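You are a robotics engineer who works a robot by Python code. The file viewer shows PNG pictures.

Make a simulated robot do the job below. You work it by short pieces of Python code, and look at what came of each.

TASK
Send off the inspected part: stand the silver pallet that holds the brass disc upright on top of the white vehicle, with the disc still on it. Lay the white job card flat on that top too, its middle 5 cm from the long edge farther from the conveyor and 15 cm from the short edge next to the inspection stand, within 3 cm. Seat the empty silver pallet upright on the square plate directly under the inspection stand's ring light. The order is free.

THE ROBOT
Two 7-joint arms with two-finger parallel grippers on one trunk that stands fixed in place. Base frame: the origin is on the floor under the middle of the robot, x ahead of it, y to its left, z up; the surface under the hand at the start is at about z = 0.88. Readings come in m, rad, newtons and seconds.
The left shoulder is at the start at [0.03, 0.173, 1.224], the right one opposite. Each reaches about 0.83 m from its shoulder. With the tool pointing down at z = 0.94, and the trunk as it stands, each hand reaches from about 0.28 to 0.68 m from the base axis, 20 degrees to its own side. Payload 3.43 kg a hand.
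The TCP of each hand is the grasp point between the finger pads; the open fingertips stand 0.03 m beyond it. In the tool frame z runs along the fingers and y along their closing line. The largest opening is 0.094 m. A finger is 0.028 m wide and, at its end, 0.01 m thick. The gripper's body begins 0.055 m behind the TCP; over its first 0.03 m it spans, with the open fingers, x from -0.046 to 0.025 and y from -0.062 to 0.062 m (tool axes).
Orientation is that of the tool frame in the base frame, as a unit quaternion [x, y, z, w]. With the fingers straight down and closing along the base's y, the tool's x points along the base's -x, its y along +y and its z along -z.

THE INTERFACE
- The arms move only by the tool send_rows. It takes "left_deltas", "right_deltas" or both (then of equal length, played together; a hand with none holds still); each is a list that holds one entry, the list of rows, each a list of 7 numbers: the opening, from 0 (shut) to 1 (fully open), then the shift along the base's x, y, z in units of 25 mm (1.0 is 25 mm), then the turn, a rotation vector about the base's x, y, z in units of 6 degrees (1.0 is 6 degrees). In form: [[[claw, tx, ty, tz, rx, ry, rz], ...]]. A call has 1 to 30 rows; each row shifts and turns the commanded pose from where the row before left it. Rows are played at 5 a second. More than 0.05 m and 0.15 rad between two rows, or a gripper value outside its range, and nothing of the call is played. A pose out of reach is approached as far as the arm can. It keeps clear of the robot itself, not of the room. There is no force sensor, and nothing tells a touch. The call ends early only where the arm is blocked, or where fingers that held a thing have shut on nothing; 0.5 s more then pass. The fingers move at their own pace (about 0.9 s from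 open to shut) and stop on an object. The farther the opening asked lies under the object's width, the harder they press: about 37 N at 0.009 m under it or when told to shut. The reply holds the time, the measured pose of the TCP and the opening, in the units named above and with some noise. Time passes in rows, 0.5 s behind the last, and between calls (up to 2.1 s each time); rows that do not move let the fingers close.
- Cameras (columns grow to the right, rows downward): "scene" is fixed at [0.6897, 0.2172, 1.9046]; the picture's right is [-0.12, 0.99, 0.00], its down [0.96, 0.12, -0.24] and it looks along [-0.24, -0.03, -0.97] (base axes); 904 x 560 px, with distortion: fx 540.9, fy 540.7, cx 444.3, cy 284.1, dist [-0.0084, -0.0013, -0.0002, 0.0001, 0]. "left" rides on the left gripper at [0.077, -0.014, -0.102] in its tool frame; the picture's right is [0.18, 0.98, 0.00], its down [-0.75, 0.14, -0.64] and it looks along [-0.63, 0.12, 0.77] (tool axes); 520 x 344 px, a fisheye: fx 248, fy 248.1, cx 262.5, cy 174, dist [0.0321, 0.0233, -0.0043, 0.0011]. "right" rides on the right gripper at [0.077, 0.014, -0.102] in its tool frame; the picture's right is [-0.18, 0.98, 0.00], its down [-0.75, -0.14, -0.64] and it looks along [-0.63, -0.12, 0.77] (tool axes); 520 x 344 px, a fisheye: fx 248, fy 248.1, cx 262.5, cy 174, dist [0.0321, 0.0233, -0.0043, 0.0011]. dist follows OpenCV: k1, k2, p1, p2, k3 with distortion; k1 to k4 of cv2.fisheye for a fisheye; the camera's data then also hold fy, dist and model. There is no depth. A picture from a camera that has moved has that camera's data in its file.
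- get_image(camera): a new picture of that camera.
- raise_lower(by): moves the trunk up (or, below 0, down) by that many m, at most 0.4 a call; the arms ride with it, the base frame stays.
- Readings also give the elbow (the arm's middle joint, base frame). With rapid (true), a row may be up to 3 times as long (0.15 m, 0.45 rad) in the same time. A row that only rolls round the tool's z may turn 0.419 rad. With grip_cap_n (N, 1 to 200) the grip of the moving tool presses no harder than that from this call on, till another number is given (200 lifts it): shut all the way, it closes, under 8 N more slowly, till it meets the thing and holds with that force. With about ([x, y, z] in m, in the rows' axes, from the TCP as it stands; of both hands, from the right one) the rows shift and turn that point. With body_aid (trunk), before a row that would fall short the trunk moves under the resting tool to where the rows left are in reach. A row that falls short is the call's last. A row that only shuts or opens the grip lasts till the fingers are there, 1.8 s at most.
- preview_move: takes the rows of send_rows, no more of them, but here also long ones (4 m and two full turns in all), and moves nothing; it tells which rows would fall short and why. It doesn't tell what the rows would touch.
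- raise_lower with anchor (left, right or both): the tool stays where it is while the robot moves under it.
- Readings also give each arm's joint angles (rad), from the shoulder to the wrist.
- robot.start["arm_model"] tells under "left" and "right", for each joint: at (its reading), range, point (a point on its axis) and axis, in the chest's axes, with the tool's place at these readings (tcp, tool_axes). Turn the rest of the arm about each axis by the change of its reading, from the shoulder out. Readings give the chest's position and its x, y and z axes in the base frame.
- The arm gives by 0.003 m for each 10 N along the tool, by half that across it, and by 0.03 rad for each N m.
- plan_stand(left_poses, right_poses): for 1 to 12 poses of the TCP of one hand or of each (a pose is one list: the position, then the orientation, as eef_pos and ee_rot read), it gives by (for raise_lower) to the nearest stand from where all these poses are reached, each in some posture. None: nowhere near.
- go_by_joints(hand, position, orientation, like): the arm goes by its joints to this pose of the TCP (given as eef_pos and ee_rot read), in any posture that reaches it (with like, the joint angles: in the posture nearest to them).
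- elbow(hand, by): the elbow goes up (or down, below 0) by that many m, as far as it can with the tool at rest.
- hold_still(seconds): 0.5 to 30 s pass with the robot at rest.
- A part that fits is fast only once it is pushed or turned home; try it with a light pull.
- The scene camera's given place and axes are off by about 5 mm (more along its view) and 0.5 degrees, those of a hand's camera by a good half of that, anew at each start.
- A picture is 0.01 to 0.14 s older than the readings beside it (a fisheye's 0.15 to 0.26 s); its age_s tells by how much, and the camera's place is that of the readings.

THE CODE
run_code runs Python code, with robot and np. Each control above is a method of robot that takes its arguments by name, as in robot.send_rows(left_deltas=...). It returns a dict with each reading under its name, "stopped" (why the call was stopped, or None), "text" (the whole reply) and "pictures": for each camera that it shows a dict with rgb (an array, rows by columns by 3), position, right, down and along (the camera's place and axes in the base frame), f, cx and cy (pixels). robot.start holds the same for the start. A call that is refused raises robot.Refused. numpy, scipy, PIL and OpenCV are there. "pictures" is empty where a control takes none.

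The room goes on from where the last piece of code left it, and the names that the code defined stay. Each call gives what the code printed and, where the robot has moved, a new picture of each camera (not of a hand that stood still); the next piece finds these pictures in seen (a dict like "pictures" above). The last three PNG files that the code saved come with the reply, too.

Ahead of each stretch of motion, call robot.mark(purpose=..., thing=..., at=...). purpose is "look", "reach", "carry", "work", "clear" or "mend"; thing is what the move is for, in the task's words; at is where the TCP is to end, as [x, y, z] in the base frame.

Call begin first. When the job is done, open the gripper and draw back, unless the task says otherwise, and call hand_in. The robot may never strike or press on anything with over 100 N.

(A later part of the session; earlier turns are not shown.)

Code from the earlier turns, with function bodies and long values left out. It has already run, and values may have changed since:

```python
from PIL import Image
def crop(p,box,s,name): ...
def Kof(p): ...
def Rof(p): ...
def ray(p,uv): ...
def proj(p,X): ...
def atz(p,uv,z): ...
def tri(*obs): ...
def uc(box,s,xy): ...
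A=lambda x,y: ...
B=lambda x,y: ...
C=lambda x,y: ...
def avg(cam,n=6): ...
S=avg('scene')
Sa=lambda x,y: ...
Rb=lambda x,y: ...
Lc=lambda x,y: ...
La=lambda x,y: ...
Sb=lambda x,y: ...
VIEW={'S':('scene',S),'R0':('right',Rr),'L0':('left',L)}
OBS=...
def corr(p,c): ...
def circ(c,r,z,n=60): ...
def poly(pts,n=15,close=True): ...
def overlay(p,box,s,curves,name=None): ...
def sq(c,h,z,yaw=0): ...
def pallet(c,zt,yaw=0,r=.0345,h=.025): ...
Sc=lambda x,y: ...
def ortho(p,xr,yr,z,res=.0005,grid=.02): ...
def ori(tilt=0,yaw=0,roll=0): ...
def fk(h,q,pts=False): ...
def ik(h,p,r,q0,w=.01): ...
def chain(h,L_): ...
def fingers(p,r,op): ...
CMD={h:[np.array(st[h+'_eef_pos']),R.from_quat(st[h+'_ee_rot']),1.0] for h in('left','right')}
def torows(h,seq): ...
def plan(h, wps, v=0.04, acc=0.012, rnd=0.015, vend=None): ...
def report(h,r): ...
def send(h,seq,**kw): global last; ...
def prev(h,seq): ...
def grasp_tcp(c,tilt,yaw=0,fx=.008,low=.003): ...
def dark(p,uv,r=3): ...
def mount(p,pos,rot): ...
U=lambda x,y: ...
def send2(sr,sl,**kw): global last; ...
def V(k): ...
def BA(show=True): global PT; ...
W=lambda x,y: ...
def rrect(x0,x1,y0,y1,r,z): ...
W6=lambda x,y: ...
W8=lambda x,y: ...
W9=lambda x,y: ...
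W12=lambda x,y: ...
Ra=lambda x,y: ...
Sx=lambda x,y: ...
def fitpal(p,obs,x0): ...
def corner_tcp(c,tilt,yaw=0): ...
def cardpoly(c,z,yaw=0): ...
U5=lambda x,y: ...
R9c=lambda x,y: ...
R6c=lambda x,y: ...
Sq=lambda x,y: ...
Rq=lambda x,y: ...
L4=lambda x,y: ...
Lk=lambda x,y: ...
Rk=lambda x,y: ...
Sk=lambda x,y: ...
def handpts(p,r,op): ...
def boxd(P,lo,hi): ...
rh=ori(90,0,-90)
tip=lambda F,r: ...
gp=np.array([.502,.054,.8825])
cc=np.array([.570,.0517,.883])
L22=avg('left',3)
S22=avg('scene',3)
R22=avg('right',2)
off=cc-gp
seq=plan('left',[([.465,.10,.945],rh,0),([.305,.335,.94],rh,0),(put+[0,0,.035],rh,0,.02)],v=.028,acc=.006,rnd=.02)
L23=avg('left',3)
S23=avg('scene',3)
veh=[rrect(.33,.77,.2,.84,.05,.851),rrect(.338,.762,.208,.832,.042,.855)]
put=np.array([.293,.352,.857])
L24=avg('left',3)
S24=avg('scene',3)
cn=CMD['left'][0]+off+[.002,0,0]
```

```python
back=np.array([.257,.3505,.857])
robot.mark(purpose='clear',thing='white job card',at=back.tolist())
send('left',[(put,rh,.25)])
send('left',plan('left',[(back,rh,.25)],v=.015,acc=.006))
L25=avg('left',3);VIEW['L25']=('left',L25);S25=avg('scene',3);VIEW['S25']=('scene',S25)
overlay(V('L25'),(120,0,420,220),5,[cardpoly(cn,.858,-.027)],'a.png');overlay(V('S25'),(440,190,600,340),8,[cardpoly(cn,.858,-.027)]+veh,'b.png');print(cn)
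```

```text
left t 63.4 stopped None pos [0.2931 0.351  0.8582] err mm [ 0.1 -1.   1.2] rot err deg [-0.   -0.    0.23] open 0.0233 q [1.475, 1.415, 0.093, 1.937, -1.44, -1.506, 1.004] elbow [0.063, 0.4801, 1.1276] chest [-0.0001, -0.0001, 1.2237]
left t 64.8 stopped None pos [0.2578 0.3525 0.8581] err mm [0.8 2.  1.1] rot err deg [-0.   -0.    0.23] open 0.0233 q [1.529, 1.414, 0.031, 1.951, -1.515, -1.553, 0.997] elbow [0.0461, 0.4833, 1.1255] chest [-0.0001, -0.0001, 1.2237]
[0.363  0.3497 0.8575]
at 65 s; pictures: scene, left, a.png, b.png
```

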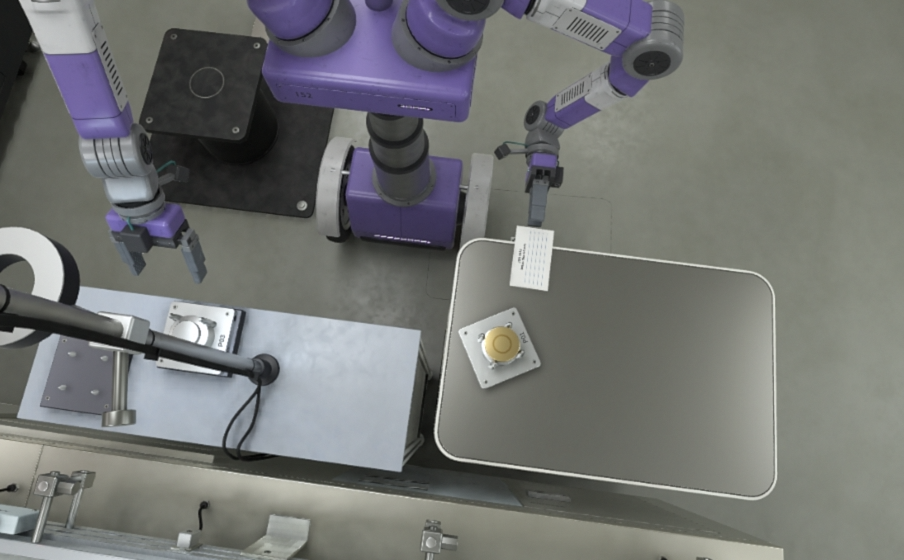

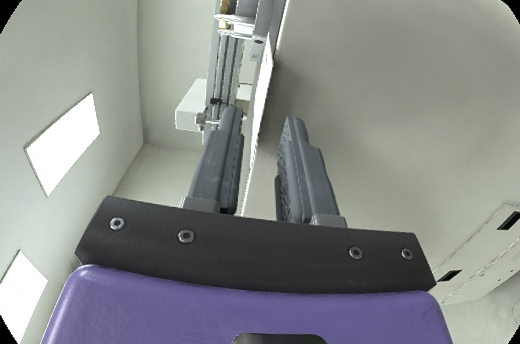

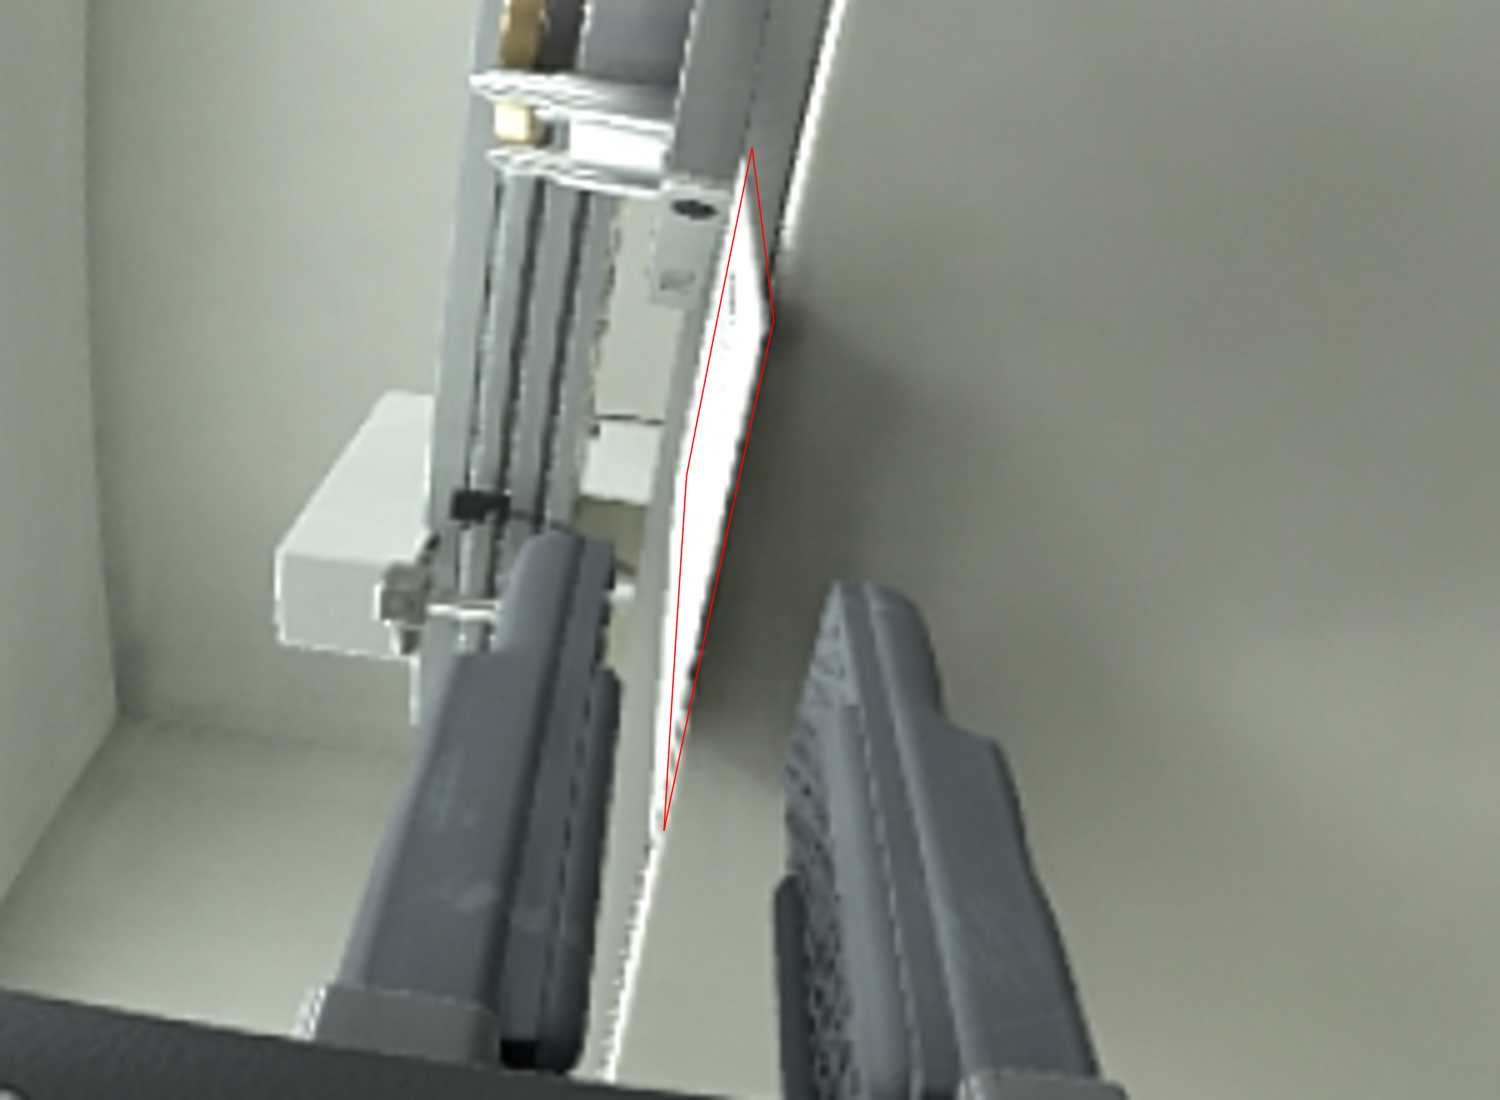

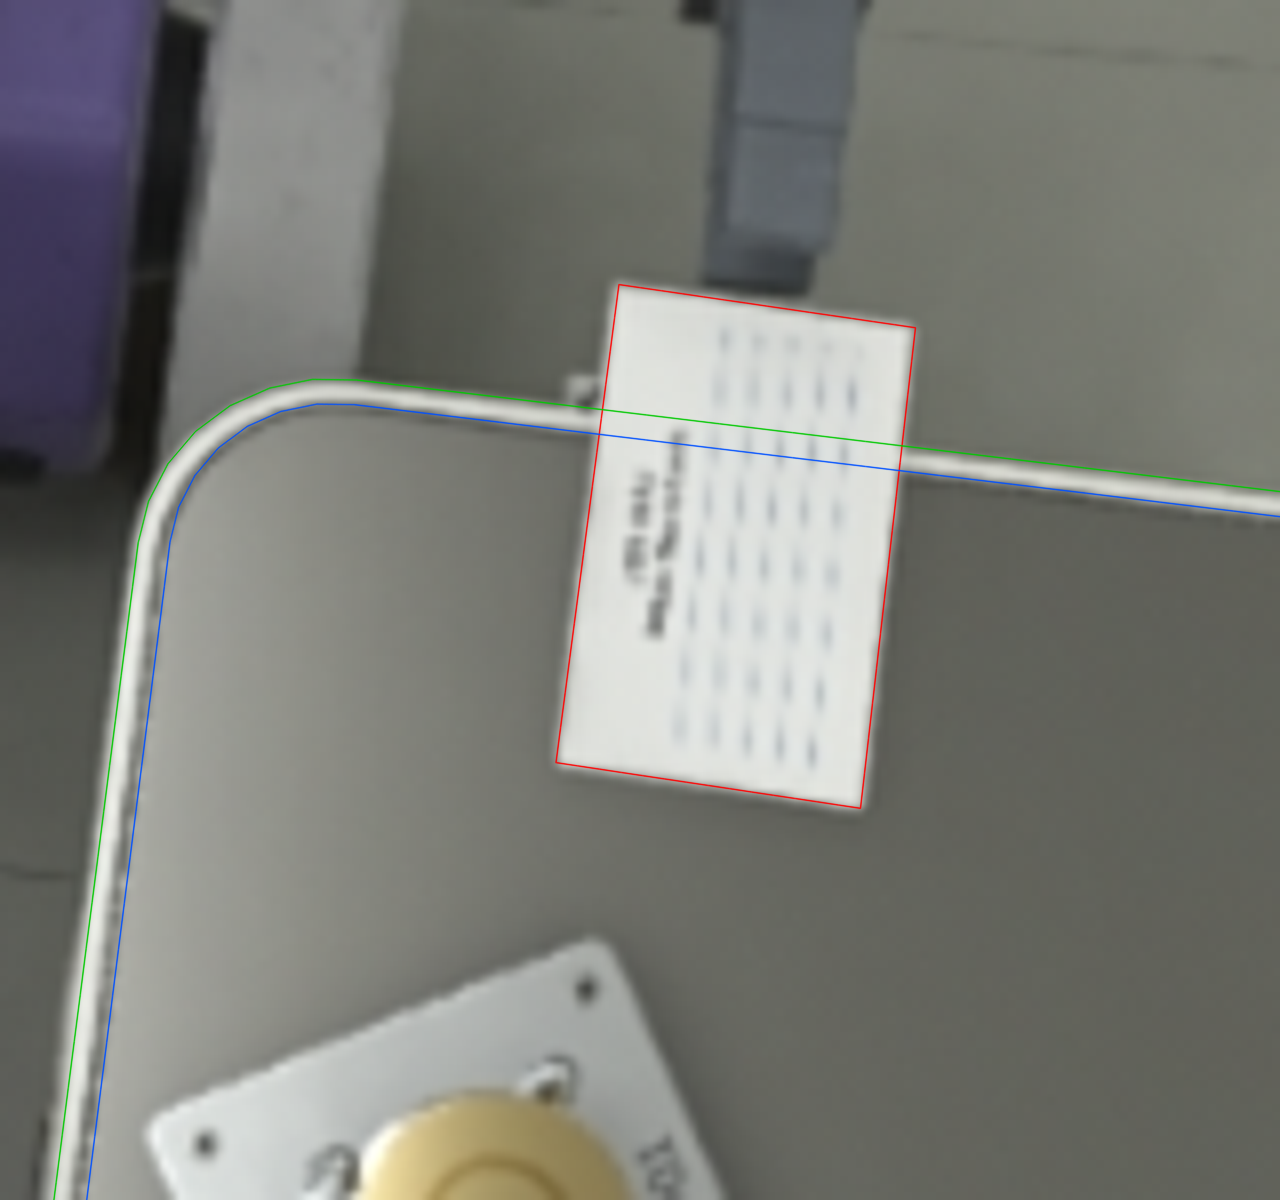

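```python
pe=np.array([.296,.3505,.873])
robot.mark(purpose='work',thing='white job card',at=pe.tolist())
send('left',plan('left',[([.258,.3505,.873],rh,.25,.012),(pe,rh,.25,.007)],acc=.005,rnd=.002))
L26=avg('left',3);VIEW['L26']=('left',L26);S26=avg('scene',3);VIEW['S26']=('scene',S26)
cn=np.array([.3925,.3497,.8587])
overlay(V('L26'),(120,0,420,220),5,[cardpoly(cn,.8587,0)],'a.png');overlay(V('S26'),(440,190,600,340),8,[cardpoly(cn,.8587,0)]+veh,'b.png')
```

```text
left t 67.0 stopped None pos [0.295  0.3502 0.8737] err mm [-1.  -0.3  0.7] rot err deg [-0.06 -0.06  0.29] open 0.0233 q [1.47, 1.372, 0.099, 1.998, -1.428, -1.506, 0.983] elbow [0.0664, 0.4857, 1.1389] chest [-0.0001, -0.0001, 1.2237]
at 67 s; pictures: scene, left, a.png, b.png
```

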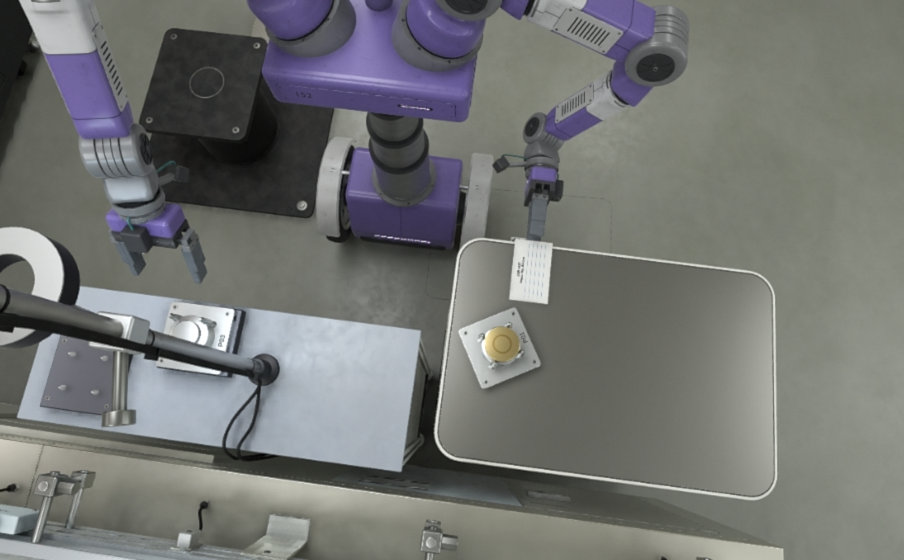

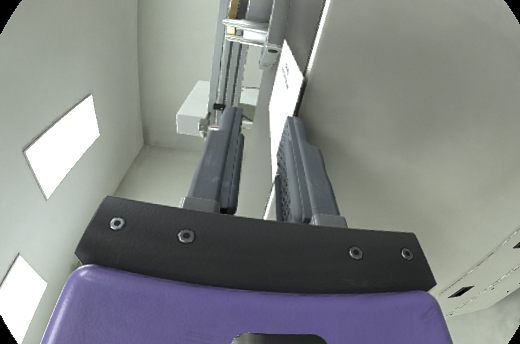

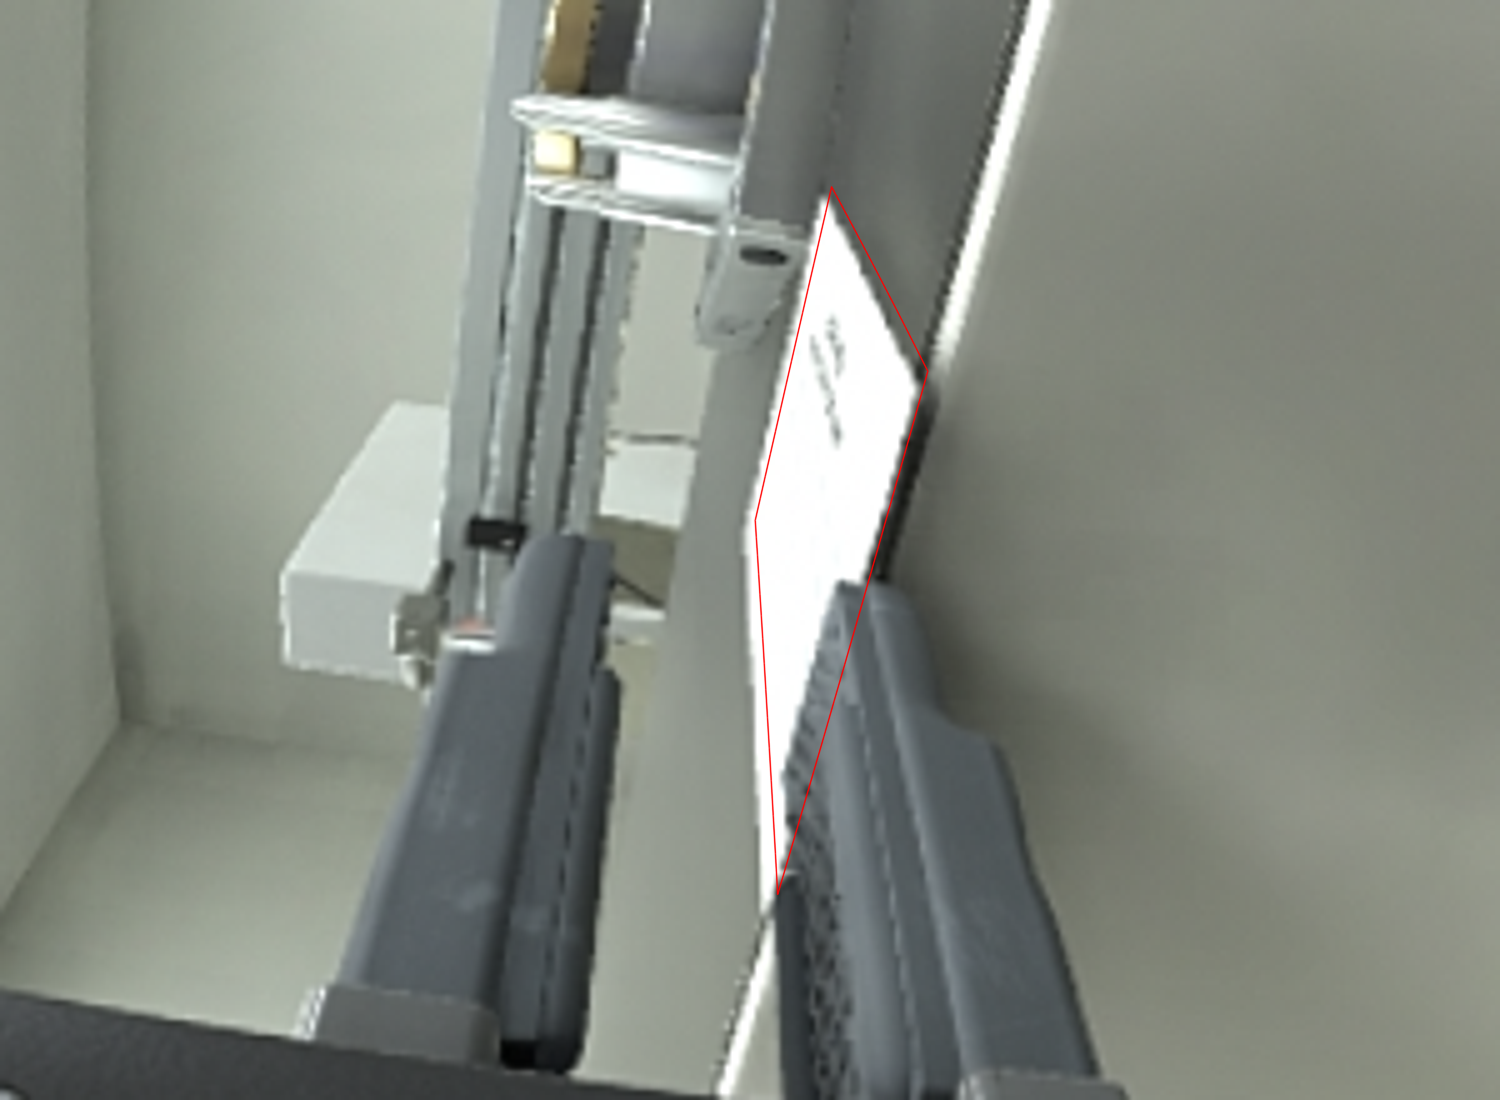

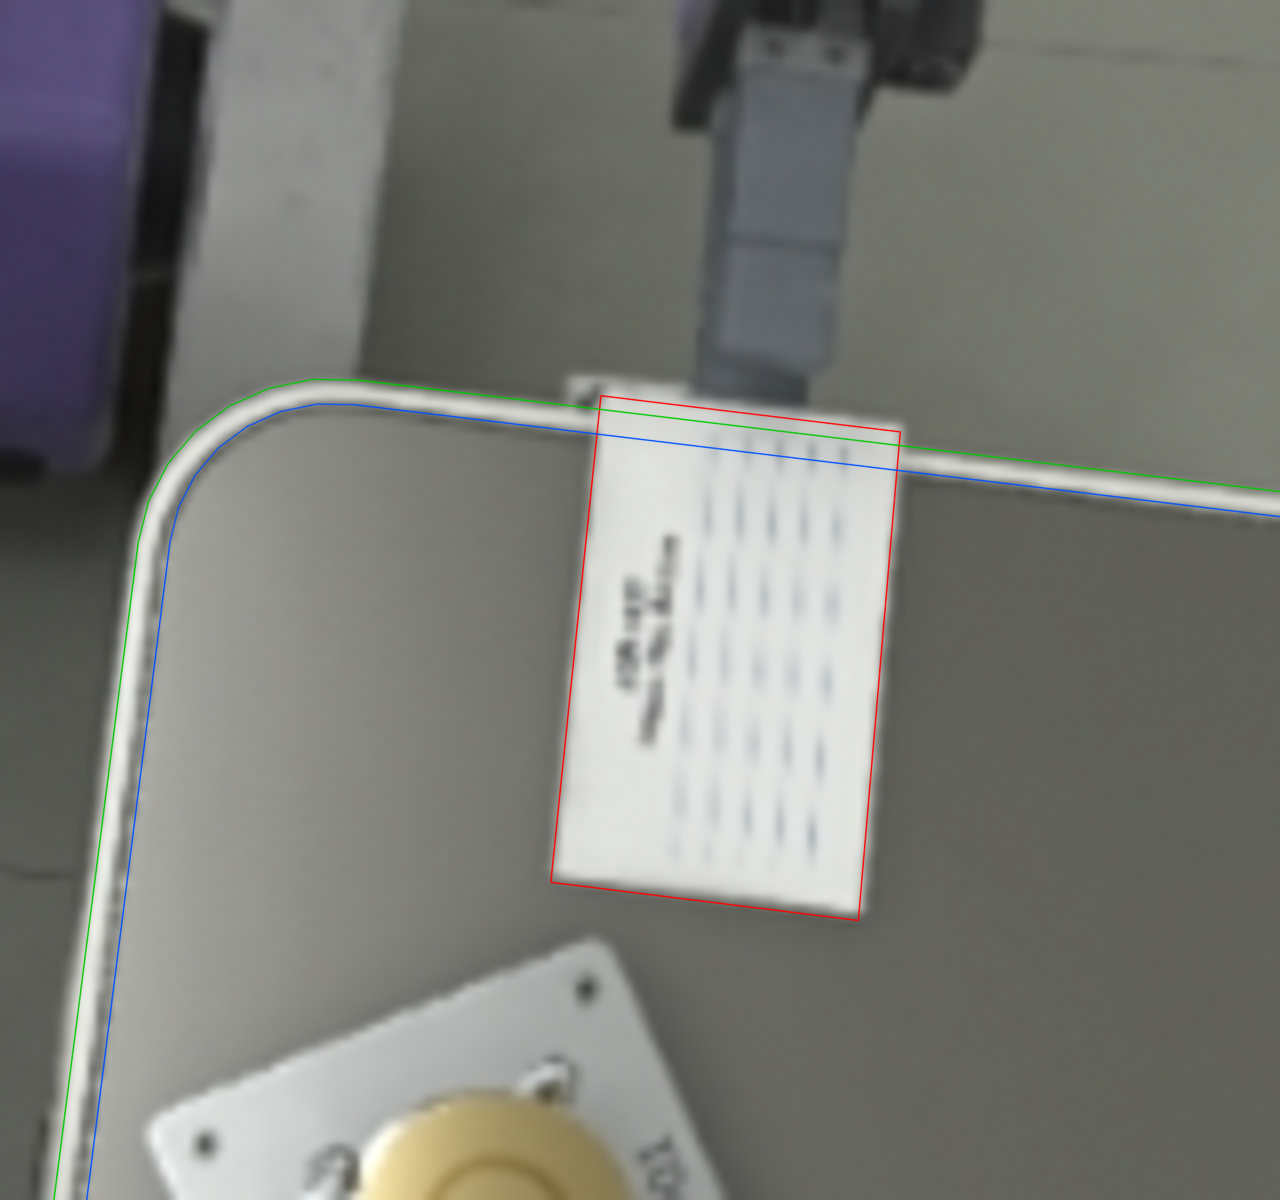

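```python
end=np.array([.25,.37,.98])
seq=plan('left',[([.265,.352,.878],rh,.3,.02),(end,rh,1)],v=.03,acc=.01,rnd=.006)
t=robot.preview_move(left_deltas=[torows('left',seq)])['text'];print(t)
if 'every row' in t:
    robot.mark(purpose='clear',thing='white job card',at=end.tolist())
    send('left',seq)
S27=avg('scene',4);VIEW['S27']=('scene',S27);R27=avg('right',3)
Z=lambda x,y:uc((440,190),8,(x,y))
K=np.array([atz(V('S27'),Z(*u),.8587) for u in[(602,390),(903,427),(863,915),(553,877)]]);print(K,K.mean(0))
print('near edge',[atz(V('S27'),Z(*u),.851)[0] for u in[(450,391),(1100,470)]],'short edge',[atz(V('S27'),Z(*u),.851)[1] for u in[(128,600),(80,950)]])
print('card change',np.abs(S27['rgb'][245:308,505:556].astype(float)-S26['rgb'][245:308,505:556]).mean())
print('seat',np.array([np.array(dark(S27,OBS[n]['S'],1))-dark(S,OBS[n]['S'],1) for n in('p1h1','p1h2','p1h3')]))
overlay(V('S27'),(425,210,605,400),6,[cardpoly(K.mean(0),.8587,0)],'a.png');crop(R27,(160,0,400,150),5,'b.png')
Image.fromarray(np.vstack([overlay(V(k),(0,220,450,480),3,[]) for k in('S','S27')])).save('c.png')
```

```text
every row is in reach
left t 68.9 stopped None pos [0.2497 0.37   0.9795] err mm [-0.3  0.  -0.5] rot err deg [-0.    0.34  0.34] open 0.0938 q [1.545, 1.019, 0.03, 2.33, -1.517, -1.553, 1.012] elbow [0.0364, 0.4958, 1.2524] chest [-0.0001, -0.0001, 1.2237]
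[[0.3276 0.312  0.8587]
 [0.3277 0.3884 0.8587]
 [0.4546 0.3889 0.8587]
 [0.4547 0.3122 0.8587]] [0.3911 0.3504 0.8587]
near edge [np.float64(0.33004736336245183), np.float64(0.33017312439418234)] short edge [np.float64(0.19942570166806617), np.float64(0.19867261955952953)]
card change 2.1827990455441437
seat [[-0.4649  0.1734]
 [-0.3658  0.2991]
 [-0.1219  0.1231]]
at 69 s; pictures: scene, left, a.png, b.png, c.png
```

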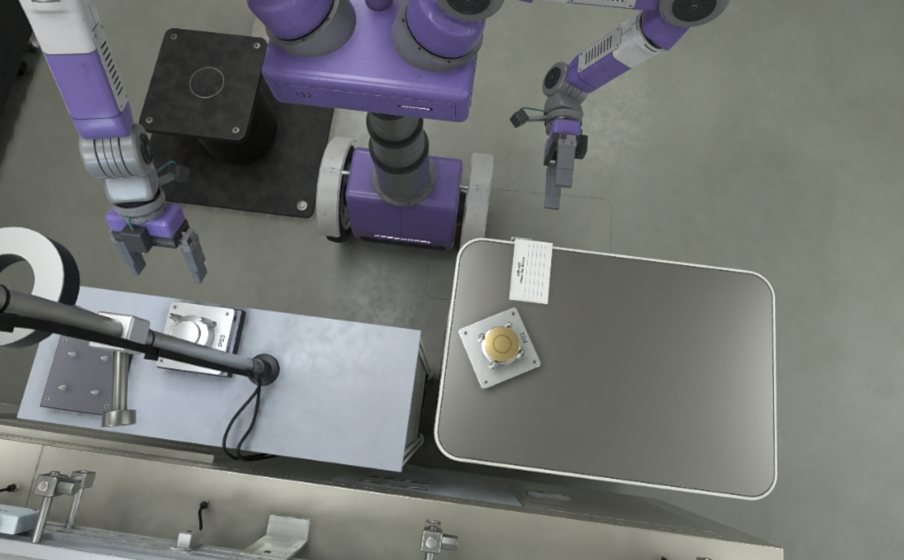

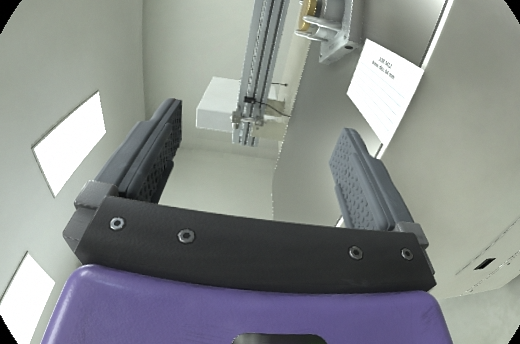

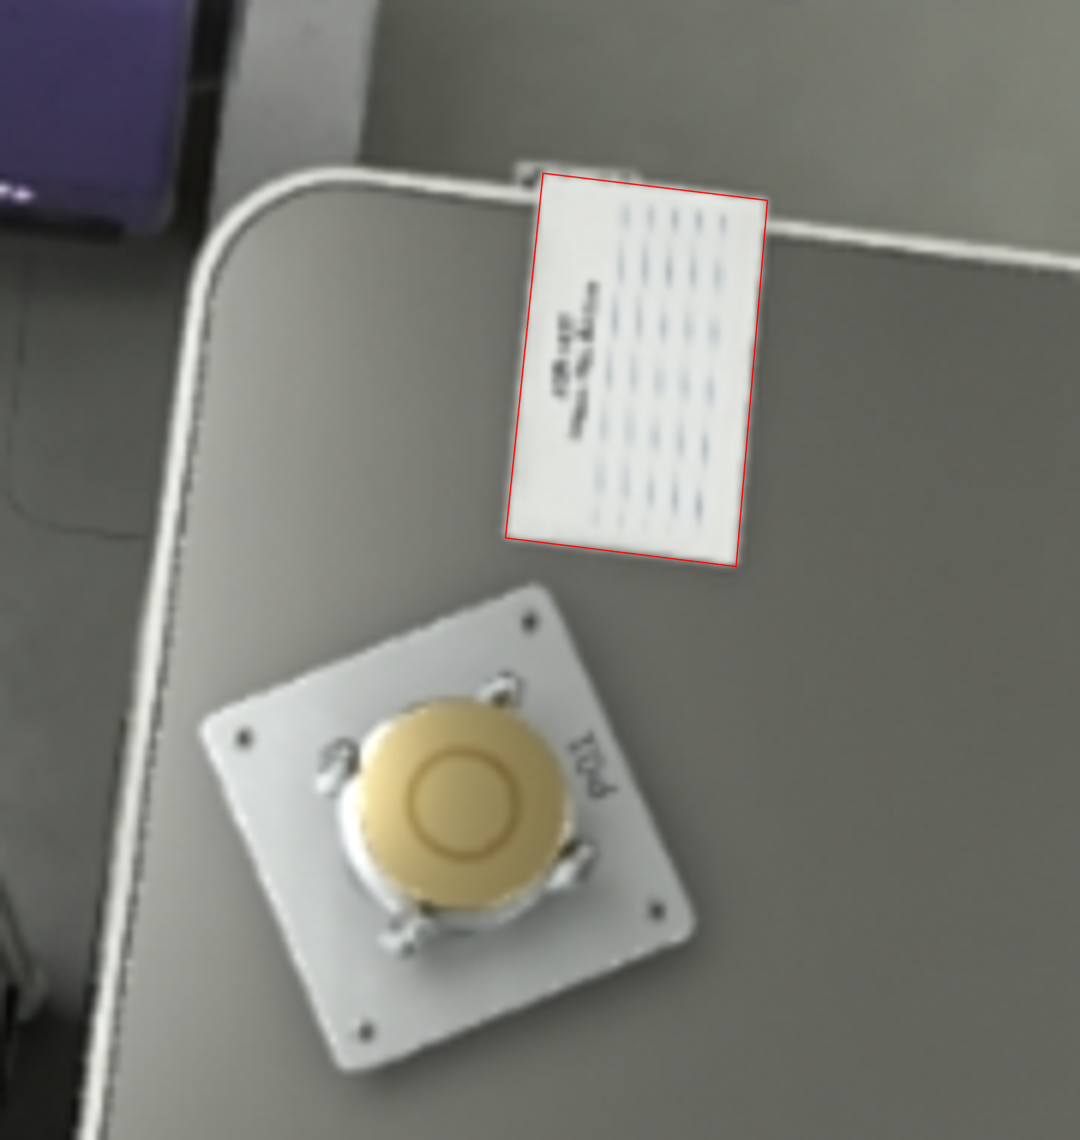

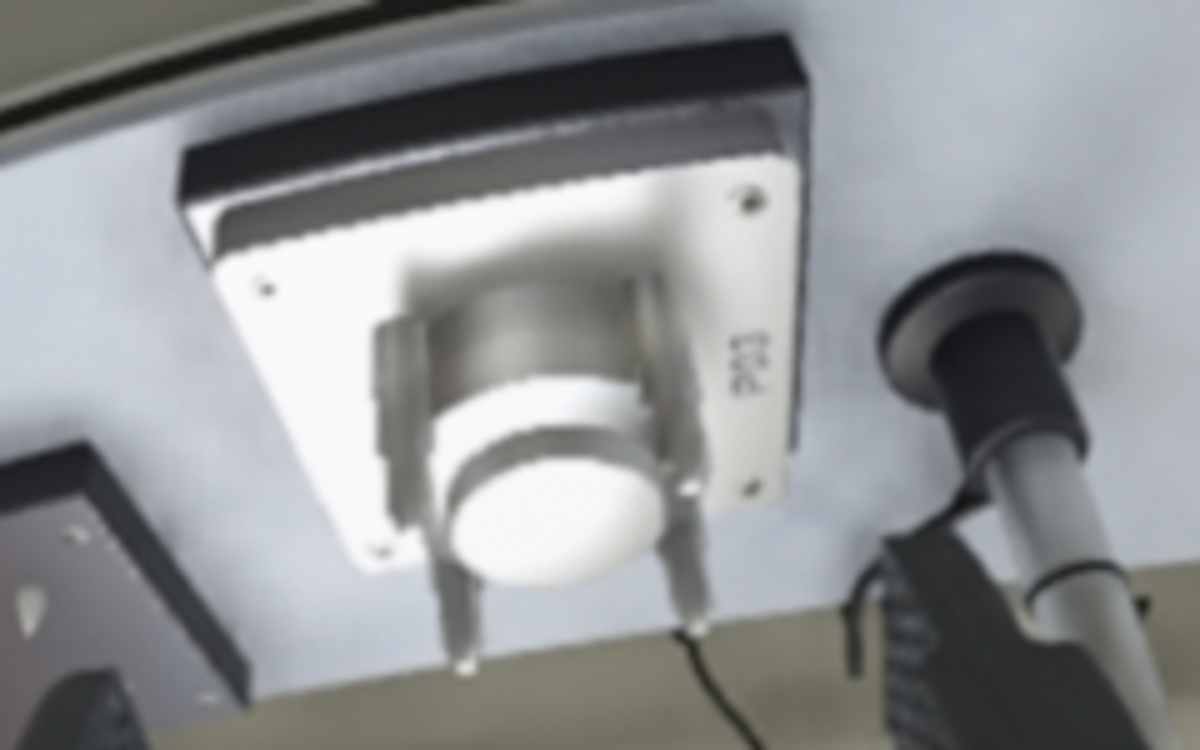

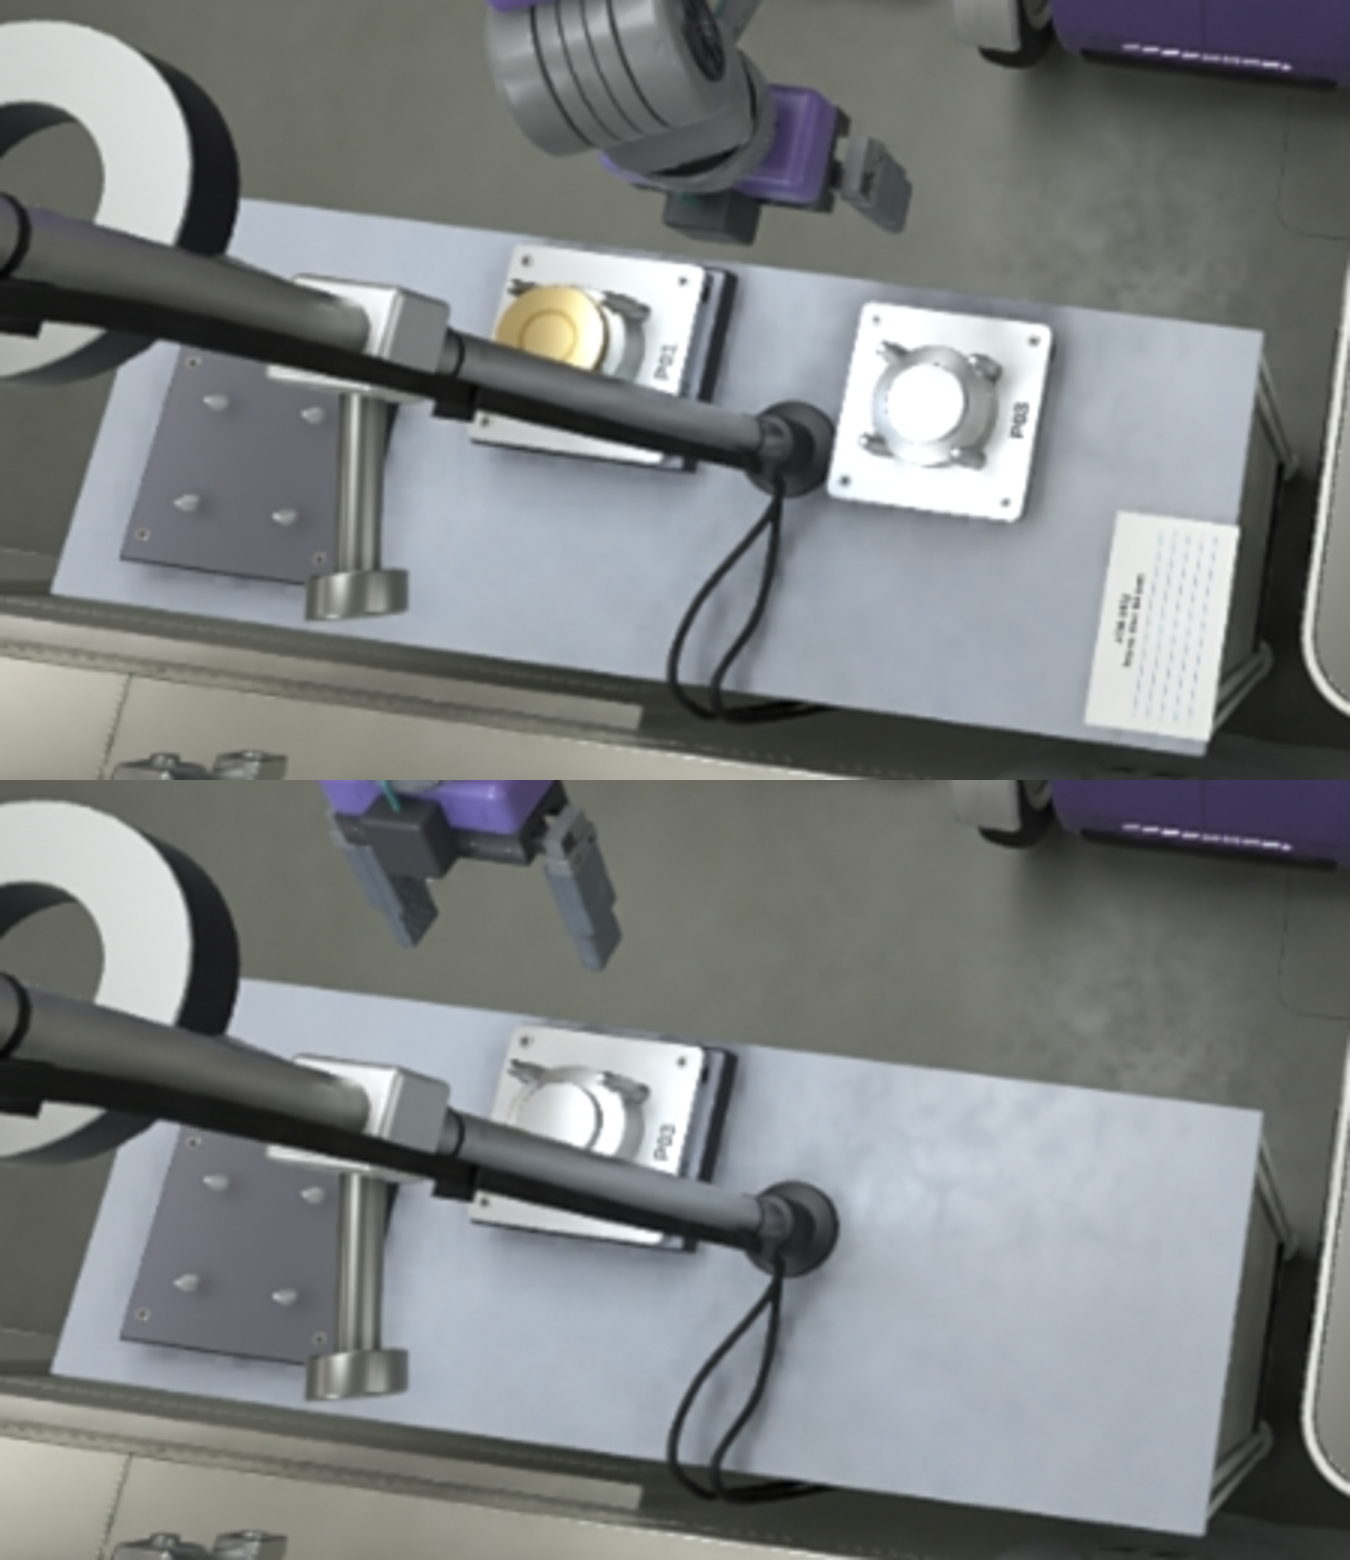

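Request:
hand_in()

```text
Handed in.
```

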